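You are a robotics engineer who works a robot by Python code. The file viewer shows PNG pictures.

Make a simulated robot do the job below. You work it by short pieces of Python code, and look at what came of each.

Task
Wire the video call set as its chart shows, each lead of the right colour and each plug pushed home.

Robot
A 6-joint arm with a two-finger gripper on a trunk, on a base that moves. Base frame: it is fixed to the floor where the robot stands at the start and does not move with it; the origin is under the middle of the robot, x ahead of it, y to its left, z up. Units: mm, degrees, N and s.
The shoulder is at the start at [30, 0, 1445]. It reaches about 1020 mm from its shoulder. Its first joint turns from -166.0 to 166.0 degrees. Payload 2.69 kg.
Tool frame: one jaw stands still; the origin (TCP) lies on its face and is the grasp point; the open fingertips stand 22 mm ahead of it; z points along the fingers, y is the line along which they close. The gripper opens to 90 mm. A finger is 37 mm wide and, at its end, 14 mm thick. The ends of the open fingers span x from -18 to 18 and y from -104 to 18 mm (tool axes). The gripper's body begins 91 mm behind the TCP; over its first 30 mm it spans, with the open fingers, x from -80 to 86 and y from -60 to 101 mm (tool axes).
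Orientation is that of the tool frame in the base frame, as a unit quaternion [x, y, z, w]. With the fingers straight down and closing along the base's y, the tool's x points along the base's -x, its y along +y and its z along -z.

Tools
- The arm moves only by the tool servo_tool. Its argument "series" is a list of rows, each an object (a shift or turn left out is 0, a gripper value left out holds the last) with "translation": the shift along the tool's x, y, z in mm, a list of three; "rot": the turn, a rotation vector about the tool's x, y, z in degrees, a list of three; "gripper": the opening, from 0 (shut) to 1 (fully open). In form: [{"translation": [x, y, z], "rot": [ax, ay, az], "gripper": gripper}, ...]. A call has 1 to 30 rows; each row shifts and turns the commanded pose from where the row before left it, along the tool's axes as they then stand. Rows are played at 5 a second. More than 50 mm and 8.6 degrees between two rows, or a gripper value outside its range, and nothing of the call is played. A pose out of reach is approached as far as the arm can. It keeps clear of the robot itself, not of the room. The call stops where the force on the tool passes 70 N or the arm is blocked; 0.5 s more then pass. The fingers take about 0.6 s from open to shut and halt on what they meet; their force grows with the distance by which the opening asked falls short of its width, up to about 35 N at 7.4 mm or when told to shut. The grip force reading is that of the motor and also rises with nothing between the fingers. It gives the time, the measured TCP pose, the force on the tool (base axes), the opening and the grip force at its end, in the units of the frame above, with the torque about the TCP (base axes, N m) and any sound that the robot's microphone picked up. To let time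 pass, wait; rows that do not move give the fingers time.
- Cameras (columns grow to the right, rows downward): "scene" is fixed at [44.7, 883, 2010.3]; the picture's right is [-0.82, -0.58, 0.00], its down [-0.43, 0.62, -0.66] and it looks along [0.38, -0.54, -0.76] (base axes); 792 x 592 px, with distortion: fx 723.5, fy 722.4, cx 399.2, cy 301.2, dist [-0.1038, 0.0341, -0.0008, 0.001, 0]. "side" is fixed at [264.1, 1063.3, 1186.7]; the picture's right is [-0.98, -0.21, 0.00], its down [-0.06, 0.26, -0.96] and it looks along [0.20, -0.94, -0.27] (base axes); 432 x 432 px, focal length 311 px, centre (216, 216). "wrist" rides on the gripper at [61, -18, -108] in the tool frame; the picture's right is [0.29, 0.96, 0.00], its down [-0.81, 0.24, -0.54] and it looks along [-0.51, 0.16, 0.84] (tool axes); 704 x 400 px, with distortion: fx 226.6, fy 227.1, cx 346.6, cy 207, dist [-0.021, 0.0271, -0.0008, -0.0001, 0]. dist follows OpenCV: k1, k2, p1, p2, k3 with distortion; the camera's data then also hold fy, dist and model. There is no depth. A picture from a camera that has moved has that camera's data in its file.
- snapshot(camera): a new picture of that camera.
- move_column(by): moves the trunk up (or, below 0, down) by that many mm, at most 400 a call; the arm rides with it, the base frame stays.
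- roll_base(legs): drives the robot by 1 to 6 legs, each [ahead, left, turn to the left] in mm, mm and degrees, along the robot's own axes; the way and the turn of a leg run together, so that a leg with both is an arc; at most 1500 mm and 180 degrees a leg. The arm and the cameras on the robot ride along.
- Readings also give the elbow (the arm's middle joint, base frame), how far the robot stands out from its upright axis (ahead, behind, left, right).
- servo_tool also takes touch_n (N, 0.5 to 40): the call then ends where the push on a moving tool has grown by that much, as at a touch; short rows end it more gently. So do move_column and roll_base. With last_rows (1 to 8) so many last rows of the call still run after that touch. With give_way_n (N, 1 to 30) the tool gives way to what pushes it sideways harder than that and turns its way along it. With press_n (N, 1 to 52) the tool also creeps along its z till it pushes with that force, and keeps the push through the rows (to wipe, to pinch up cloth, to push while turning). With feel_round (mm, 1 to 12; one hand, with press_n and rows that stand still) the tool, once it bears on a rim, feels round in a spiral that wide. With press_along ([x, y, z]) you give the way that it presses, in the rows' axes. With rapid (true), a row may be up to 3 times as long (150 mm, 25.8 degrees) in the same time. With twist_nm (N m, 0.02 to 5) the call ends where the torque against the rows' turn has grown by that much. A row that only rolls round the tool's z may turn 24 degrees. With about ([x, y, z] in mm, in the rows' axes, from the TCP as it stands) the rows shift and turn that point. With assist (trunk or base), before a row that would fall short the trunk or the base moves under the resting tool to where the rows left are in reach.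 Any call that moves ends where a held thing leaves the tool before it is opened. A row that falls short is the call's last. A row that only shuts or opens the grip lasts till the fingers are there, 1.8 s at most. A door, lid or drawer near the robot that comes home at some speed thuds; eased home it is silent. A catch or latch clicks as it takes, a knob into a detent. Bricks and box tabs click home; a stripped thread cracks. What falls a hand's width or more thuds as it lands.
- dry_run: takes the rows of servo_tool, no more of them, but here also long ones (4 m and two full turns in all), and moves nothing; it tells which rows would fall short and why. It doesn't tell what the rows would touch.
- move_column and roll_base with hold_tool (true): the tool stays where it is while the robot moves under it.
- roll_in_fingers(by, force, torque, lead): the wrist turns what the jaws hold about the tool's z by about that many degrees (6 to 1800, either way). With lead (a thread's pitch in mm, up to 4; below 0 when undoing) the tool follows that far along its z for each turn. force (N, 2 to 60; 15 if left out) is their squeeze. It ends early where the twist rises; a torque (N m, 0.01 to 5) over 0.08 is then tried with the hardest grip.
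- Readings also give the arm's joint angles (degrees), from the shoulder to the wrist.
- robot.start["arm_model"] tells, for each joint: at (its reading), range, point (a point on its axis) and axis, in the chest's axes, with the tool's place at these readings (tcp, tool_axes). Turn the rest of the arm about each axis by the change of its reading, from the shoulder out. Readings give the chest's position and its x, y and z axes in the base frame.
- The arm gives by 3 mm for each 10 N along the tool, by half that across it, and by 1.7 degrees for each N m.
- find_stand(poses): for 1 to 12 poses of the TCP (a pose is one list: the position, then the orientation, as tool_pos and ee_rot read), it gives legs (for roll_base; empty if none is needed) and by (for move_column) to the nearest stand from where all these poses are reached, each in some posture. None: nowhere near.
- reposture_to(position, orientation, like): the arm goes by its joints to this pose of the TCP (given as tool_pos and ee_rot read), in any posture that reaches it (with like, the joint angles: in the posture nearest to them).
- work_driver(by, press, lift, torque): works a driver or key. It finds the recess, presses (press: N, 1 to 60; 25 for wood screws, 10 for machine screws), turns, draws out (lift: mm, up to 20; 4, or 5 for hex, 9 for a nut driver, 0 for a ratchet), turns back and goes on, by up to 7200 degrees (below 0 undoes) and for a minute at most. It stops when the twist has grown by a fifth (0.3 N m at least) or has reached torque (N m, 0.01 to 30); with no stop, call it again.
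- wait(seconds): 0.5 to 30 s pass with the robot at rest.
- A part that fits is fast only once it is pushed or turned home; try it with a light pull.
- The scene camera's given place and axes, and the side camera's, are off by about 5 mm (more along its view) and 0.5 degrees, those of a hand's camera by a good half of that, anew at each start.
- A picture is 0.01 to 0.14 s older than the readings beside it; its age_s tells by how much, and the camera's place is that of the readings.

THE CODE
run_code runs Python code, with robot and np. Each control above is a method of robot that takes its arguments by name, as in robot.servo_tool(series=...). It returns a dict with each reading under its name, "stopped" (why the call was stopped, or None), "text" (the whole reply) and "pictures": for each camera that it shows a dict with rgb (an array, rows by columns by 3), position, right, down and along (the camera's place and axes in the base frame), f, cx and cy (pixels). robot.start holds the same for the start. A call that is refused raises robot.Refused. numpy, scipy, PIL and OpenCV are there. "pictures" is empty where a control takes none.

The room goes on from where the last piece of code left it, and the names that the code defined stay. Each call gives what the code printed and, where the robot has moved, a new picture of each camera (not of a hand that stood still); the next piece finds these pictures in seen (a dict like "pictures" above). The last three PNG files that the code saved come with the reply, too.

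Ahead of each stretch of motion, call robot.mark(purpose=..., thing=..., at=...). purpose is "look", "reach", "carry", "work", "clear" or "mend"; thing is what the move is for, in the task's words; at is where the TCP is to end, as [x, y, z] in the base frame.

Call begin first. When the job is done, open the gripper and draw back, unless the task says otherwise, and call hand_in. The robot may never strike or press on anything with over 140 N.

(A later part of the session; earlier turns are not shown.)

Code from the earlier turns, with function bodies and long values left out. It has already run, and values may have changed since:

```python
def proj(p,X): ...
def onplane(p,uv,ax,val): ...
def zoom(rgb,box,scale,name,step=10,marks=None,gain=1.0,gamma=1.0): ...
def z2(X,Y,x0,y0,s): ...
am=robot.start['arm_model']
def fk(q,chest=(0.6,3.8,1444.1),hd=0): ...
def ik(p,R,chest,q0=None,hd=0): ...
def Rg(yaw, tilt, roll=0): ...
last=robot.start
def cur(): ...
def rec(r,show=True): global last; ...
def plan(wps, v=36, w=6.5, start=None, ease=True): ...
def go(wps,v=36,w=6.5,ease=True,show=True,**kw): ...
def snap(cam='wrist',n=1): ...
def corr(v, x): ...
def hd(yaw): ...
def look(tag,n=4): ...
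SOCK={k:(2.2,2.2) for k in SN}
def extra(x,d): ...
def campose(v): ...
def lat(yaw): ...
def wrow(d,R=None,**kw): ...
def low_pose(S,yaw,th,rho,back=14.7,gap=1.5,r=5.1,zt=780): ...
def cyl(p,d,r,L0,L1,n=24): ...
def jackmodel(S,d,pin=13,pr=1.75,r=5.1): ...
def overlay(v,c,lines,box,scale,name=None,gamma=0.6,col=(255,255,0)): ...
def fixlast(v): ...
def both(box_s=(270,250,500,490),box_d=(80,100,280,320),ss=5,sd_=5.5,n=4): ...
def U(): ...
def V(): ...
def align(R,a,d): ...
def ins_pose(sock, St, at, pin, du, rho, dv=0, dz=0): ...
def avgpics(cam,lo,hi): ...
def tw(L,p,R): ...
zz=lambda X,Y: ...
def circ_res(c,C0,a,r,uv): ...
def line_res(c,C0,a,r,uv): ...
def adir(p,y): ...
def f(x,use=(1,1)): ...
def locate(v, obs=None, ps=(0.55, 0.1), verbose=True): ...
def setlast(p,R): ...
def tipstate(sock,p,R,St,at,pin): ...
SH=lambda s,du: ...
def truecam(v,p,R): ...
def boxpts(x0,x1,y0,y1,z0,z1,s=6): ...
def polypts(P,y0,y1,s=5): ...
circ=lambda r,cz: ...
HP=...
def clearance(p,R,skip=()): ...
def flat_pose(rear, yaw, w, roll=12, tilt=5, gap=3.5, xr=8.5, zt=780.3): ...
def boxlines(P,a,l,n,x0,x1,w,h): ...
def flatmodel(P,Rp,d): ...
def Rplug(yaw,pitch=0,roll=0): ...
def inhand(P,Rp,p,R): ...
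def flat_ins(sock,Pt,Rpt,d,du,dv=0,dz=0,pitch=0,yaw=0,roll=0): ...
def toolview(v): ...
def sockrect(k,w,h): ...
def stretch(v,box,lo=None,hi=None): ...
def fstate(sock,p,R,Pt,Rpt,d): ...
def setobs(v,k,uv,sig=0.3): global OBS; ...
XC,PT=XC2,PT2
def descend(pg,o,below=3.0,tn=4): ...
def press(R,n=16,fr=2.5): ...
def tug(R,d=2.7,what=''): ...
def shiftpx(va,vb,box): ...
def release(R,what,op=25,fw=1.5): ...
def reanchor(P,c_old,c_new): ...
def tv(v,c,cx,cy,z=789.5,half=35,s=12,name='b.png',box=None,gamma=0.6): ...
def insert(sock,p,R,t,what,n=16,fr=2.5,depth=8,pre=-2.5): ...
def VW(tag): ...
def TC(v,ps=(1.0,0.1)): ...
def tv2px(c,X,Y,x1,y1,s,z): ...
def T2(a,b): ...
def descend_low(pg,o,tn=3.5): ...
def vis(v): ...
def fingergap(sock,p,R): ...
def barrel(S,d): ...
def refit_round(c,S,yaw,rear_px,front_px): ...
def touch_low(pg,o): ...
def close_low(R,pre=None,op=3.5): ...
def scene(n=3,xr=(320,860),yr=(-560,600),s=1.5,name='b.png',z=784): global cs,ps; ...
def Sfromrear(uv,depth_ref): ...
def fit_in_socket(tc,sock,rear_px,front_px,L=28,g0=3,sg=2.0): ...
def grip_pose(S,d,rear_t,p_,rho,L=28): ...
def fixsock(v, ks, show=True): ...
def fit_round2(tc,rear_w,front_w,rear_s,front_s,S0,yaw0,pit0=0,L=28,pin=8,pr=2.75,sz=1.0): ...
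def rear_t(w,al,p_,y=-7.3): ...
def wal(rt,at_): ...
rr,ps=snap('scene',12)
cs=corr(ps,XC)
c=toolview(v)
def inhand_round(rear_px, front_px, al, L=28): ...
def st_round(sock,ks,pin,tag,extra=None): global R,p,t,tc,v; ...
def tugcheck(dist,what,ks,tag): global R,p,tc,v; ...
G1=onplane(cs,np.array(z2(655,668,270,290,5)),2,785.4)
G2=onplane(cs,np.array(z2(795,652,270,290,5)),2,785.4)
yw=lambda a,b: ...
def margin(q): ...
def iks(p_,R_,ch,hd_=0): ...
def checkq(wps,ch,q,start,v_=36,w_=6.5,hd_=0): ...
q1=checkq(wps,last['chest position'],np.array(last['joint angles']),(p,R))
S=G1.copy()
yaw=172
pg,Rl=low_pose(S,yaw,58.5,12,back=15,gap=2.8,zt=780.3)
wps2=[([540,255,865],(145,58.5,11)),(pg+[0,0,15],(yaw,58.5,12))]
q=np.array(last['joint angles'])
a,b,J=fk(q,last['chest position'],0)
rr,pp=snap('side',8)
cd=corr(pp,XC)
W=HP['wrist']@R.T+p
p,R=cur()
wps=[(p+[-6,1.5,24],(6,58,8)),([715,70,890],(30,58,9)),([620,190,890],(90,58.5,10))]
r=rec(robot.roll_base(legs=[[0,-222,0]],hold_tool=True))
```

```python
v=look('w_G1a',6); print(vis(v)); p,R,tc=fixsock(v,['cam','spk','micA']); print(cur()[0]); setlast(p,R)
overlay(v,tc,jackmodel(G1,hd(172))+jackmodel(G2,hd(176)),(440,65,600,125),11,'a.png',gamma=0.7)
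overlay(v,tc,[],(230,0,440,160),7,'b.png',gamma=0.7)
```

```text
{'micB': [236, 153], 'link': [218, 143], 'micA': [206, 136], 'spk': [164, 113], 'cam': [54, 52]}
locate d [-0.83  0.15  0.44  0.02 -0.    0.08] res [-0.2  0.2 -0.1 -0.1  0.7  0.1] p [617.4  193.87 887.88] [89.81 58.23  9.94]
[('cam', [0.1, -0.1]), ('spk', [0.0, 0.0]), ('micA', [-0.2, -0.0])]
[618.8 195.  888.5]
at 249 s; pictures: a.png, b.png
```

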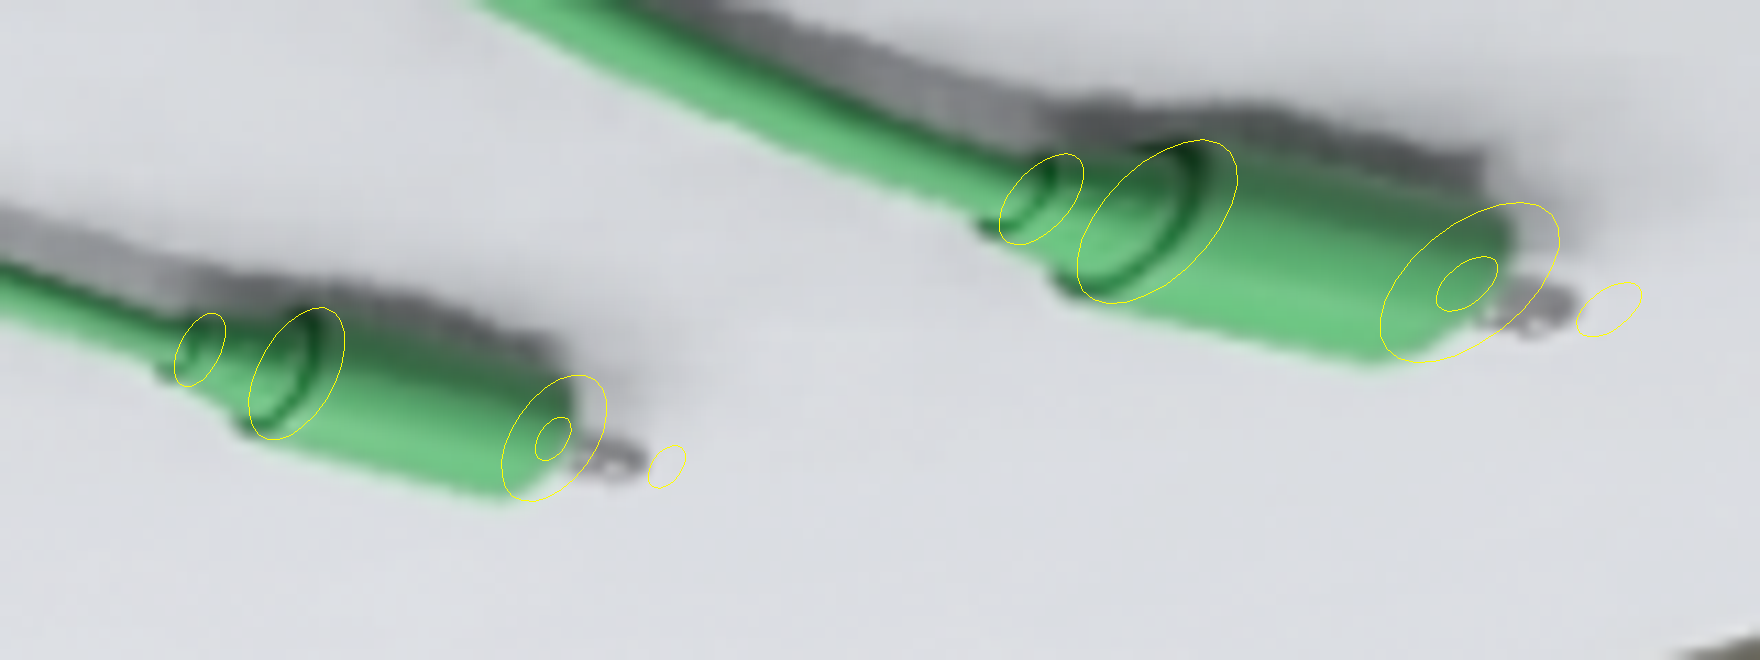

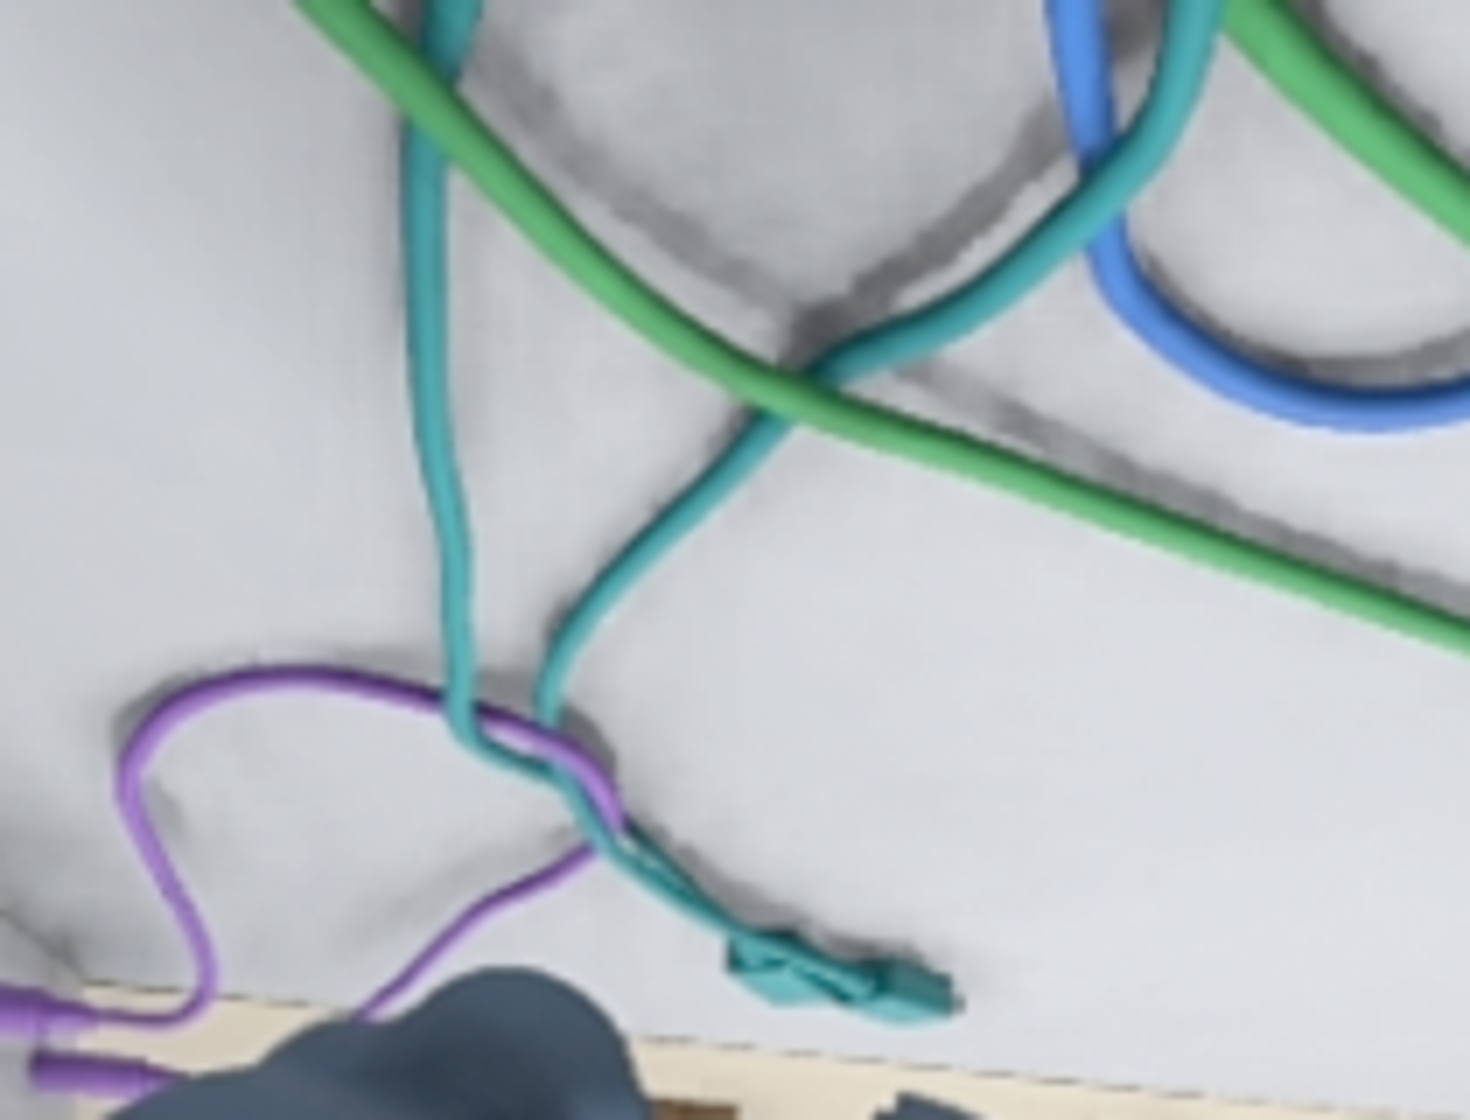

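```python
pl=lambda X,Y: onplane(tc,np.array(z2(X,Y,440,65,11)),2,785.4)
a1,b1,a2,b2=pl(278,370),pl(528,438),pl(1130,220),pl(1425,285); print(a1,b1,np.linalg.norm(a1-b1),yw(b1,a1)); print(a2,b2,np.linalg.norm(a2-b2),yw(b2,a2))
yaw=171.5; S=(a1+b1)/2+14*hd(yaw); G2=(a2+b2)/2+14*hd(176)
pg,Rl=low_pose(S,yaw,58.5,12,back=15.5,gap=2.8,zt=780.3); o=(yaw,58.5,12); print(pg)
wps2=[([535,250,862],(145,58.5,11)),(pg+[0,0,15],o)]
rows,Q=plan(wps2,36,7); print([clearance(x[:3],Rg(*x[3:]))[0] for x in Q[5:]])
robot.mark(purpose='reach',thing='green lead, first plug',at=pg.tolist())
r=go(wps2,v=36,w=7)
v=look('w_G1b',6); tc=corr(v,XC)
uv=proj(tc,S).astype(int); box=(uv[0]-30,uv[1]-35,uv[0]+40,uv[1]+30); print(box)
overlay(v,tc,jackmodel(S,hd(yaw)),box,14,'a.png',gamma=0.6)
```

```text
[503.88 265.97 785.4 ] [476.35 270.59 785.4 ] 27.915445937653743 170.48766404221882
[463.09 230.65 785.4 ] [435.7  233.25 785.4 ] 27.511760262988915 174.5604055336446
[500.09 263.32 806.97]
[(np.float64(78.7), 'cam', 'table'), (np.float64(74.3), 'cam', 'table'), (np.float64(69.6), 'cam', 'table'), (np.float64(61.8), 'wrist', 'cube'), (np.float64(42.1), 'wrist', 'lens'), (np.float64(36.3), 'wrist', 'lens'), (np.float64(22.2), 'wrist', 'speaker'), (np.float64(27.2), 'wrist', 'speaker'), (np.float64(24.2), 'cam', 'table')]
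t 252.9 pos [501.6, 260.9, 823.7] ytr [171.33  58.57  12.11] F [0.1, 0.9, 0.4] T [-0.02, -0.01, -0.03] w 16.0 ff 0.0 stop None
   q [-31.5, 72.8, 0.0, 65.0, -152.0, -96.0, 35.5]
   > joints allow a turn about the tool's z of: [130.0, -200.0]
   rows 14 err [ 1.51 -2.42  1.73] [-0.17  0.07  0.11]
(np.int64(308), np.int64(103), np.int64(378), np.int64(168))
at 253 s; pictures: scene, wrist, side, a.png
```

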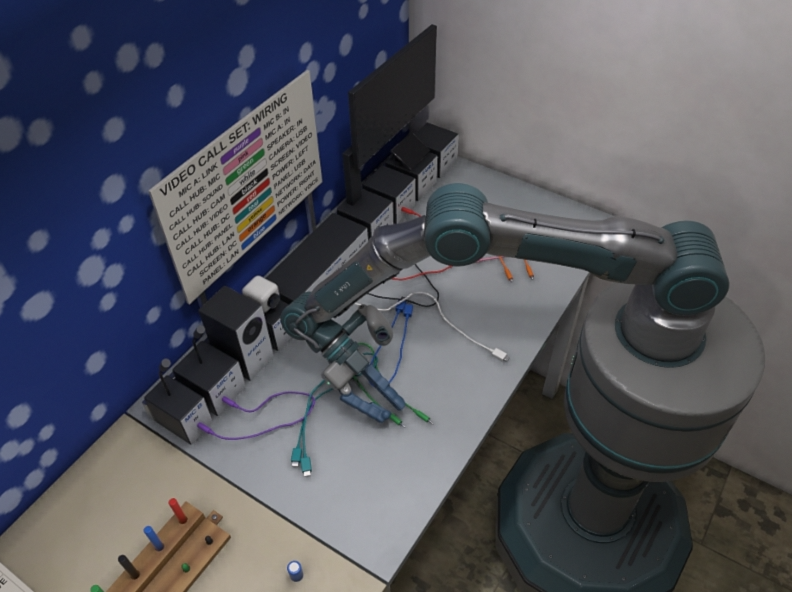

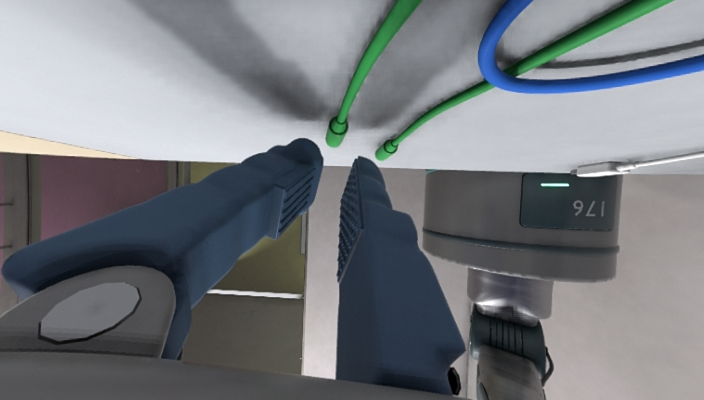

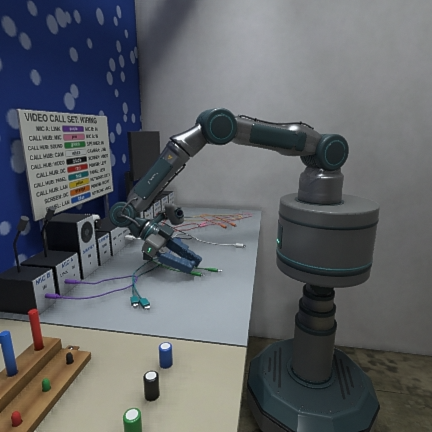

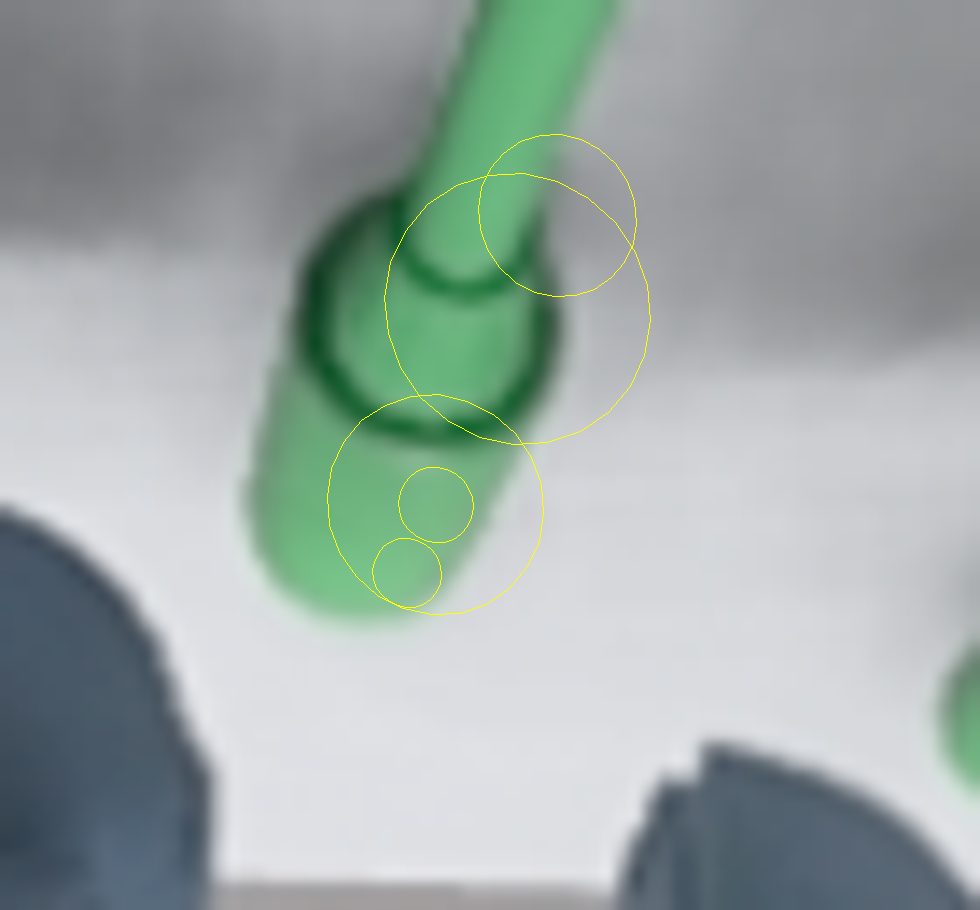

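```python
overlay(v,tc,jackmodel(G2,hd(176)),(365,125,415,170),18,'a.png',gamma=0.6)
```

```text
at 253 s; pictures: a.png
```

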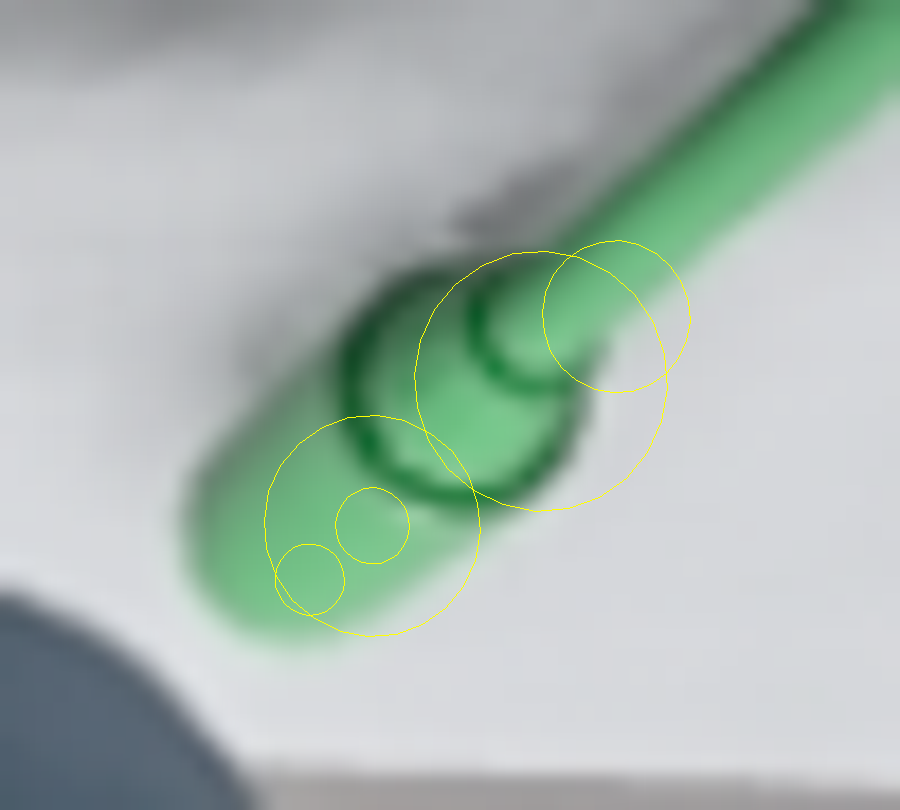

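```python
S,yaw=refit_round(tc,S,yaw,z2(428,315,308,103,14),z2(355,515,308,103,14))
pg,Rl=low_pose(S,yaw,58.5,12,back=19.0,gap=2.8,zt=780.3); o=(yaw,58.5,12); print(pg)
p0,R0=campose(v); setlast(p0,cur()[1]); print(p0)
r=touch_low(pg,o)
v=look('w_G1c',6); tc=corr(v,XC); p,R=campose(v); rt=R.T@(S-28*hd(yaw)-p); print(rt,wal(rt,R.T@hd(yaw)))
overlay(v,tc,jackmodel(S,hd(yaw)),(310,130,380,195),14,'a.png',gamma=0.6)
```

```text
rear [504.47 269.61 785.91] front [476.83 274.07 786.16] yaw 170.82873327487806
[504.02 266.21 806.97]
[501.88 262.84 824.14]
t 255.2 pos [503.5, 264.8, 805.5] ytr [170.76  58.17  11.86] F [-0.2, 0.0, -0.2] T [0.0, -0.02, 0.0] w 16.0 ff 0.2 stop stopped in row 9: the force on the tool changed by as much as was asked; the commanded pose now lies on the row's line, as far along as the tool got
   q [-31.5, 74.9, 0.0, 63.3, -151.7, -95.1, 35.4]
   > joints allow a turn about the tool's z of: [130.0, -200.0]
   > stopped in row 9: the force on the tool changed by as much as was asked; the commanded pose now lies on the row's line, as far along as the tool got
[15.84 -8.71  9.64] (np.float64(18.54), np.float64(-0.11), np.float64(58.3))
at 255 s; pictures: scene, wrist, side, a.png
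```

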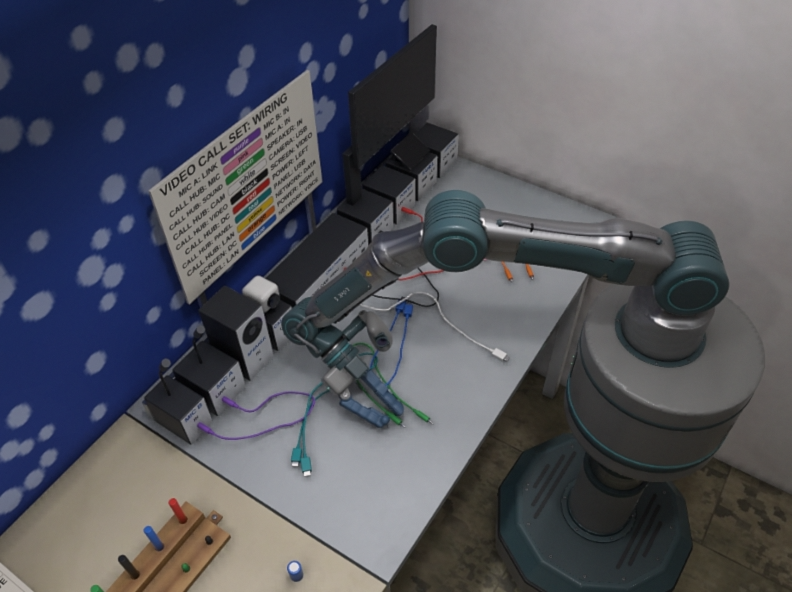

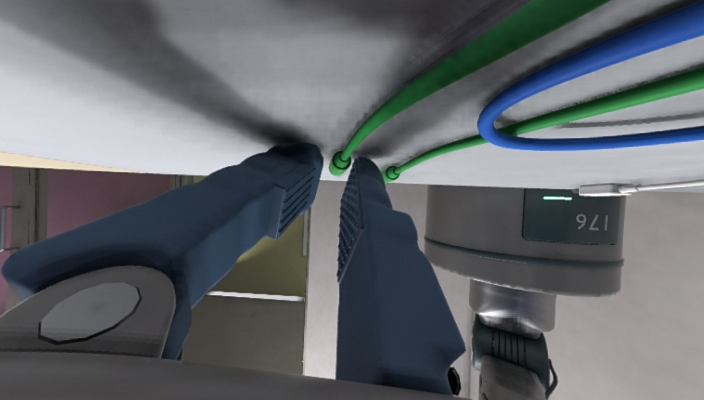

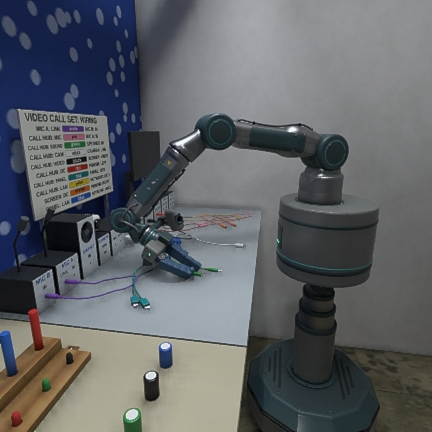

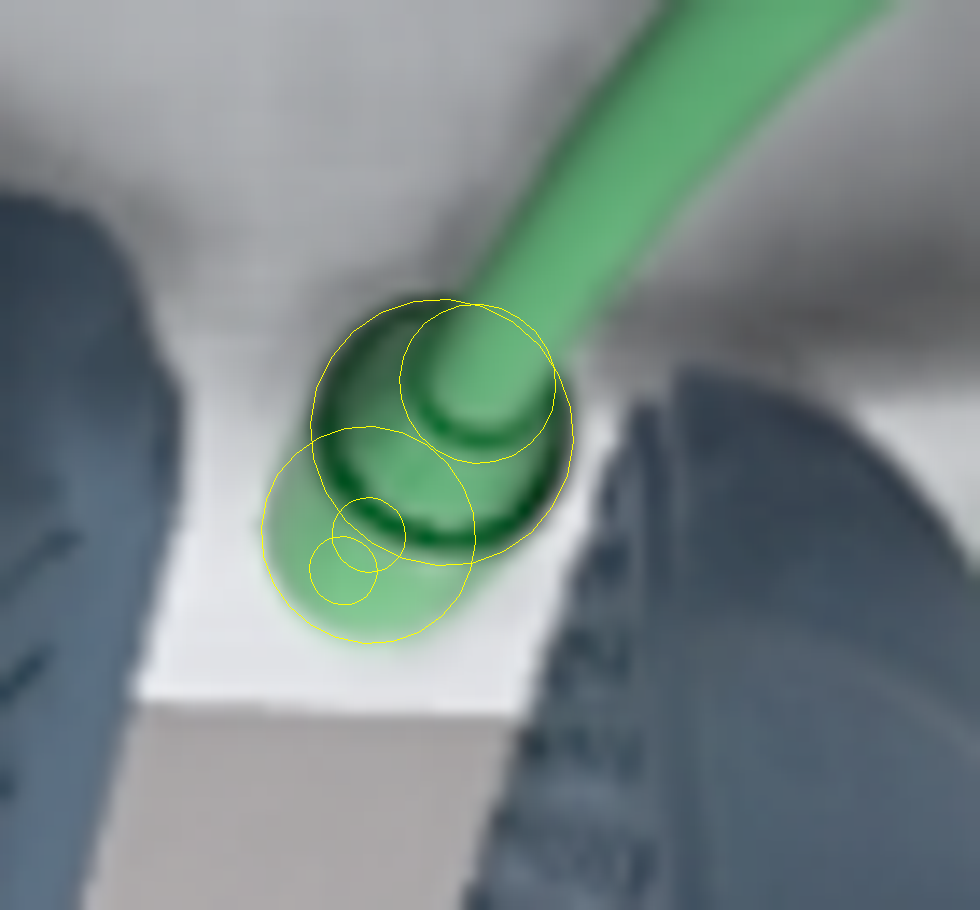

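```python
r=close_low(cur()[1])
v=look('w_G1d',6); tc=corr(v,XC); p,R=campose(v); rt=R.T@(S-28*hd(yaw)-p); print(rt,wal(rt,R.T@hd(yaw)))
overlay(v,tc,[],(320,140,375,190),18,'a.png',gamma=0.6)
```

```text
t 256.7 pos [503.9, 265.7, 805.1] ytr [170.8   58.53  11.88] F [1.6, 0.7, 4.9] T [0.01, 0.0, -0.01] w 6.7 ff 28.4 stop None
   q [-31.5, 75.4, 0.0, 62.8, -151.5, -95.6, 35.4]
   > mean force: [0.79, 0.83, 6.47]
   > joints allow a turn about the tool's z of: [130.0, -200.0]
[15.16 -8.25  8.12] (np.float64(17.17), np.float64(-0.95), np.float64(58.7))
at 257 s; pictures: scene, wrist, side, a.png
```

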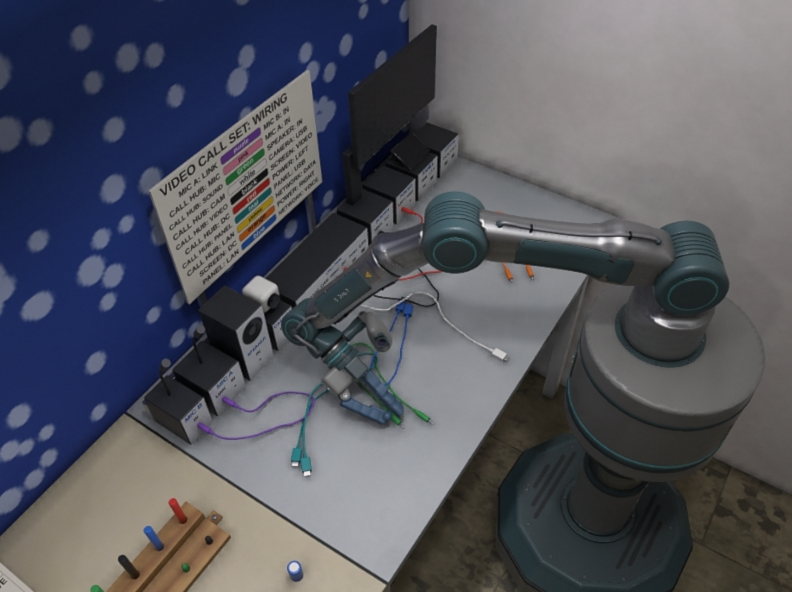

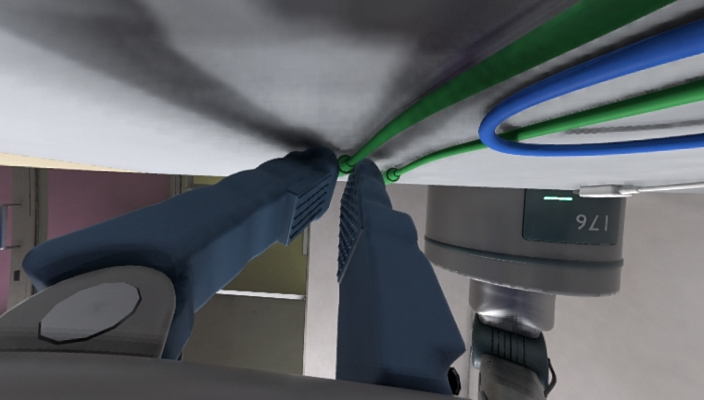

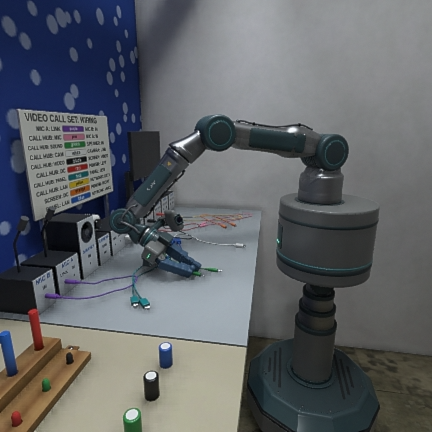

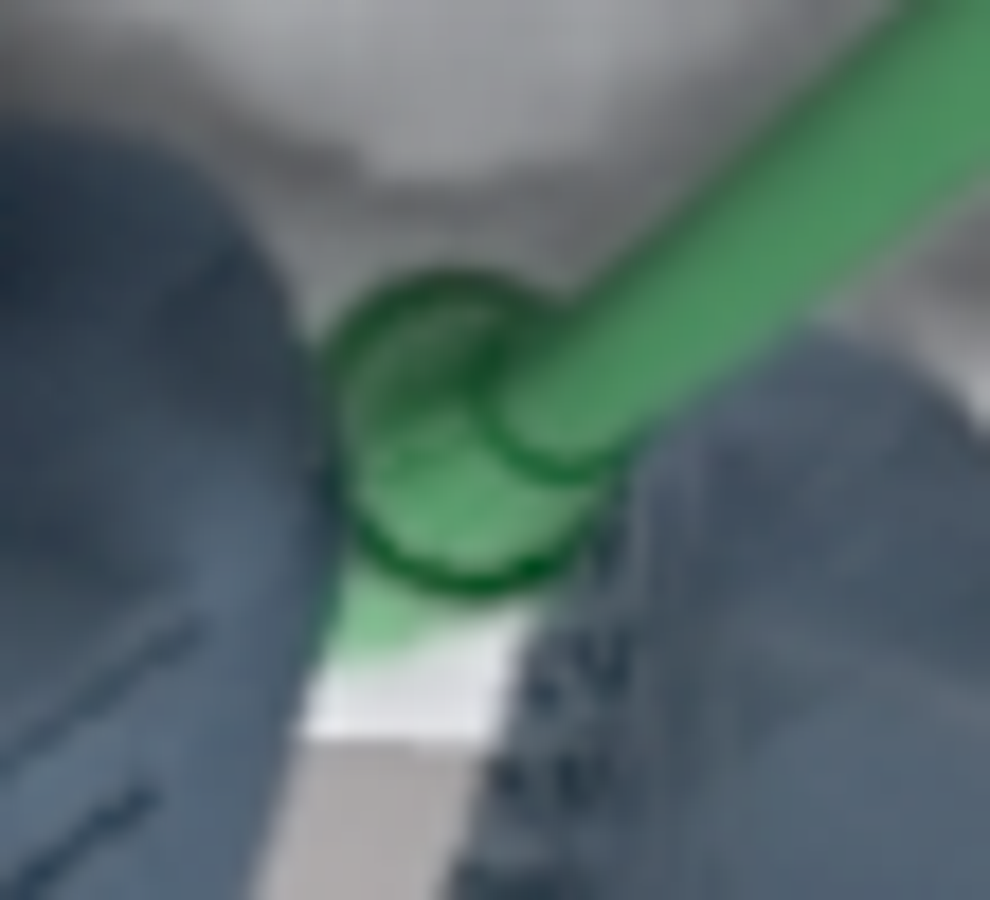

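```python
p,R=cur()
robot.mark(purpose='carry',thing='green lead, first plug, to SPEAKER: IN',at=[746,327,833])
r=rec(robot.servo_tool(series=[wrow([0,0,4],R),wrow([0,0,6],R),wrow([1,0,10],R)]))
v=look('w_G1e',6); tc=corr(v,XC)
overlay(v,tc,[],(320,140,375,190),18,'a.png',gamma=0.6)
```

```text
t 257.7 pos [505.8, 265.4, 823.1] ytr [170.79  58.37  11.86] F [0.4, 0.0, 0.1] T [0.01, -0.01, 0.01] w 6.7 ff 27.6 stop None
   q [-31.4, 73.0, 0.0, 64.4, -151.6, -96.0, 35.7]
   > joints allow a turn about the tool's z of: [130.0, -200.0]
at 258 s; pictures: scene, wrist, side, a.png
```

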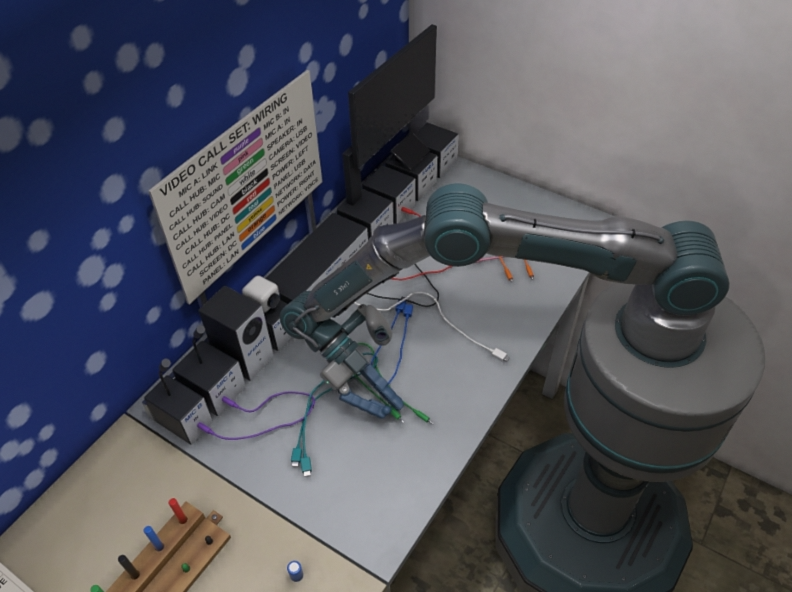

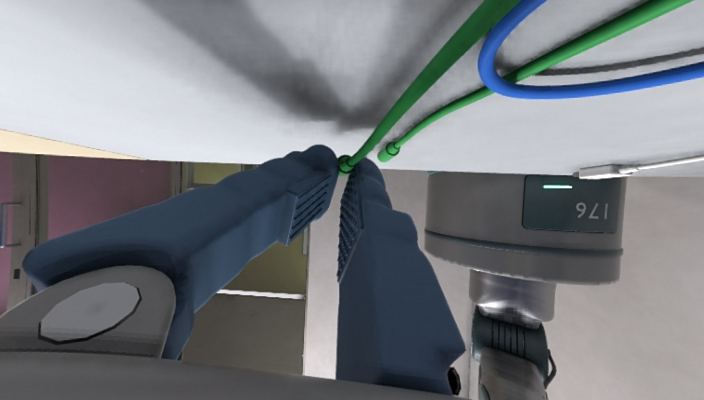

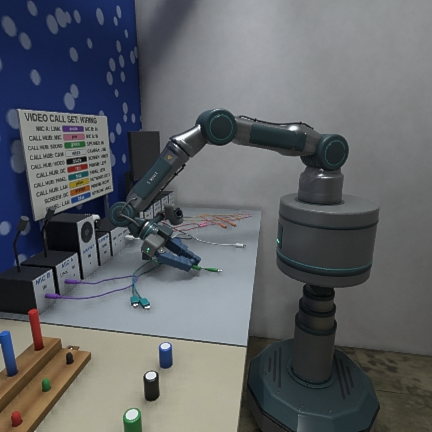

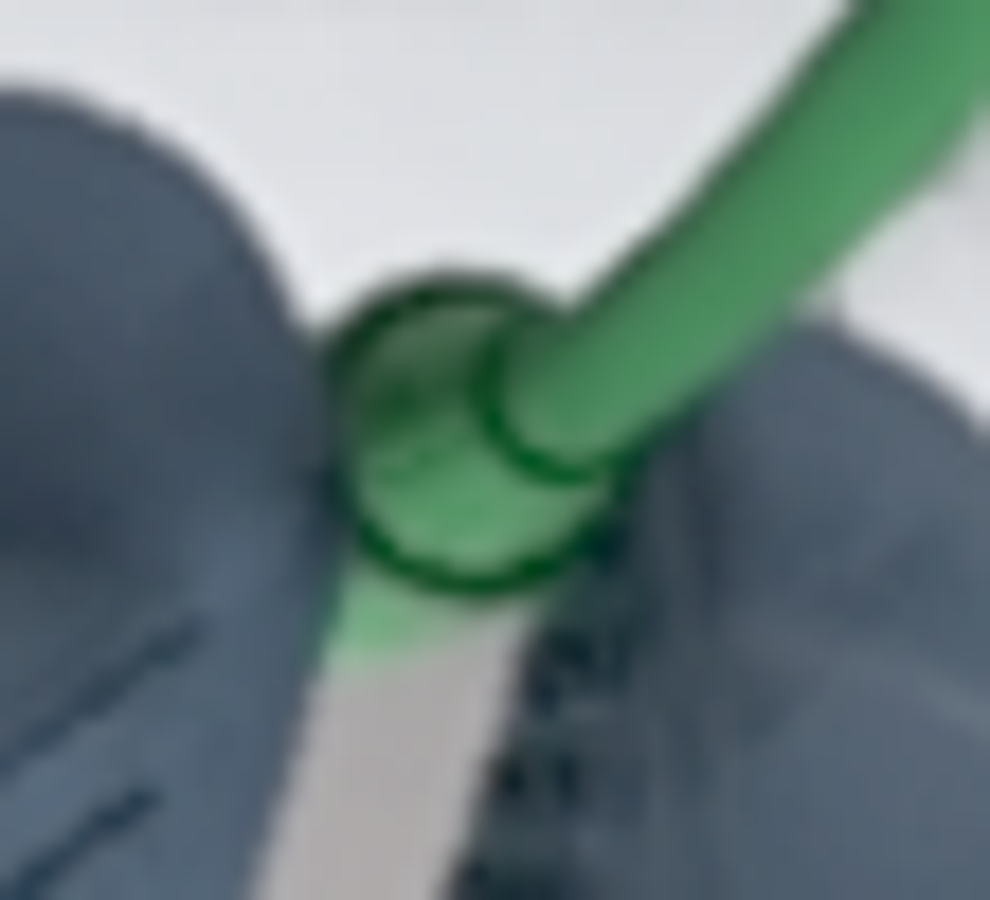

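```python
St,at=inhand_round(z2(470,437,320,140,18),z2(335,529,320,140,18),-0.7)
pi_,oi=ins_pose('spk',St,at,13,-9,8); print(pi_,oi,clearance(pi_,Rg(*oi)))
wps=[([512,266,848],(158,58.5,12)),([575,288,878],(110,58.5,10)),([660,312,868],(50,58.5,9)),(pi_+[-16,-2,6],(oi[0]+6,oi[1],8)),(pi_,oi)]
q=checkq(wps,last['chest position'],np.array(last['joint angles']),cur(),36,7.5)
```

```text
rear [15.3  -6.01  8.06] p,y [59.9 -2.2] w,al (np.float64(17.28), np.float64(-0.7), np.float64(59.9))
[740.43 326.69 832.51] [ 4.65 60.22  7.99] [(np.float64(32.5), 'cam', 'table'), (np.float64(42.5), 'finger', 'table'), (np.float64(63.8), 'finger', 'boxes')]
0 [507. 265. 831. 167.  58.  12.] [ -31.   72.    0.   66. -149.  -95.   37.] 0.0 (np.float64(21.9), 'wrist', 'speaker')
1 [511. 266. 845. 160.  58.  12.] [ -29.   69.    0.   70. -145.  -92.   39.] 0.0 (np.float64(31.8), 'wrist', 'speaker')
2 [516. 267. 853. 153.  58.  12.] [ -27.   67.    0.   75. -141.  -88.   41.] 0.0 (np.float64(43.1), 'wrist', 'lens')
3 [523. 269. 860. 146.  58.  12.] [ -26.   65.    0.   78. -137.  -85.   42.] 0.0 (np.float64(54.1), 'wrist', 'lens')
4 [532. 272. 866. 139.  58.  11.] [ -24.   63.    0.   81. -132.  -81.   44.] 0.0 (np.float64(68.2), 'cam', 'table')
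5 [542. 276. 871. 132.  58.  11.] [ -23.   61.    0.   85. -128.  -78.   44.] 0.0 (np.float64(73.4), 'cam', 'table')
6 [553. 280. 874. 125.  58.  11.] [ -22.   59.    0.   88. -123.  -74.   45.] 0.0 (np.float64(77.4), 'cam', 'table')
7 [564. 284. 877. 118.  58.  10.] [ -21.   58.    0.   91. -117.  -70.   44.] 0.0 (np.float64(80.1), 'cam', 'table')
8 [574. 288. 878. 111.  58.  10.] [ -21.   57.    0.   94. -111.  -66.   44.] 0.0 (np.float64(81.3), 'cam', 'table')
9 [583. 291. 878. 104.  58.  10.] [ -21.   55.    0.   98. -105.  -62.   43.] 0.0 (np.float64(81.2), 'cam', 'table')
10 [593. 294. 877.  97.  58.  10.] [-21.  54.   0. 101. -97. -59.  41.] 0.0 (np.float64(80.8), 'cam', 'table')
11 [603. 297. 877.  90.  58.  10.] [-21.  53.   0. 104. -89. -56.  39.] 0.0 (np.float64(80.1), 'cam', 'table')
12 [613. 299. 876.  83.  58.  10.] [-22.  52.   0. 106. -80. -53.  36.] 0.0 (np.float64(79.1), 'cam', 'table')
13 [623. 302. 874.  76.  58.   9.] [-23.  52.   0. 109. -71. -50.  33.] 0.0 (np.float64(77.9), 'cam', 'table')
14 [633. 305. 873.  68.  58.   9.] [-25.  51.   0. 110. -60. -48.  29.] 0.0 (np.float64(76.4), 'cam', 'table')
15 [643. 308. 871.  61.  58.   9.] [-27.  51.   0. 112. -50. -47.  26.] 0.0 (np.float64(74.8), 'cam', 'table')
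16 [653. 310. 869.  54.  58.   9.] [-29.  51.   0. 112. -38. -45.  22.] 0.0 (np.float64(73.0), 'cam', 'table')
17 [664. 313. 867.  47.  59.   9.] [-31.  52.   0. 112. -27. -44.  19.] 0.0 (np.float64(70.9), 'cam', 'table')
18 [674. 315. 864.  40.  59.   9.] [-34.  52.   0. 112. -15. -44.  15.] 0.0 (np.float64(66.8), 'cam', 'table')
19 [685. 318. 859.  33.  59.   9.] [-36.  53.   0. 110.  -3. -43.  11.] 0.0 (np.float64(60.9), 'cam', 'table')
20 [696. 320. 853.  26.  60.   8.] [-39.  55.   0. 108.  10. -43.   6.] 0.0 (np.float64(54.0), 'cam', 'table')
21 [708. 322. 846.  19.  60.   8.] [-41.  57.   0. 105.  22. -43.   1.] 0.0 (np.float64(46.7), 'cam', 'table')
22 [721. 324. 840.  12.  60.   8.] [-43.  59.   0. 100.  34. -42.  -4.] 0.0 (np.float64(39.8), 'cam', 'table')
23 [734. 326. 835.   7.  60.   8.] [-44.  61.   0.  96.  44. -42.  -9.] 0.0 (np.float64(34.7), 'cam', 'table')
24 [740. 327. 833.   5.  60.   8.] [-44.  62.   0.  94.  48. -42. -12.] 0.0 (np.float64(32.5), 'cam', 'table')
at 258 s; pictures: none, as the robot has not moved
```

```python
r=go(wps,v=36,w=7.5)
v=look('w_spk1',6); print(vis(v))
overlay(v,corr(v,XC),sum([sockrect(k,2*SOCK[k][0],2*SOCK[k][1]) for k in ('spk','micA','cam','hMIC')],[]),(0,100,640,260),2.7,'b.png')
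overlay(v,c,jackmodel(St,at),(315,140,375,195),16,'a.png',gamma=0.5)
scene(6,name='c.png')
```

```text
t 263.6 pos [739.9, 327.0, 832.4] ytr [ 5.03 60.08  8.23] F [-0.1, 0.5, -0.1] T [-0.02, 0.01, 0.01] w 6.7 ff 27.6 stop None
   q [-43.6, 61.1, 0.0, 94.6, 46.5, -41.8, -10.5]
   > joints allow a turn about the tool's z of: [180.0, -160.0]
   rows 25 err [-0.53  0.31 -0.11] [ 0.38 -0.14  0.24]
{'micB': [533, 199], 'link': [466, 190], 'micA': [427, 185], 'spk': [333, 172], 'cam': [212, 156], 'hMIC': [87, 139]}
at 264 s; pictures: scene, wrist, side, b.png, a.png, c.png
```

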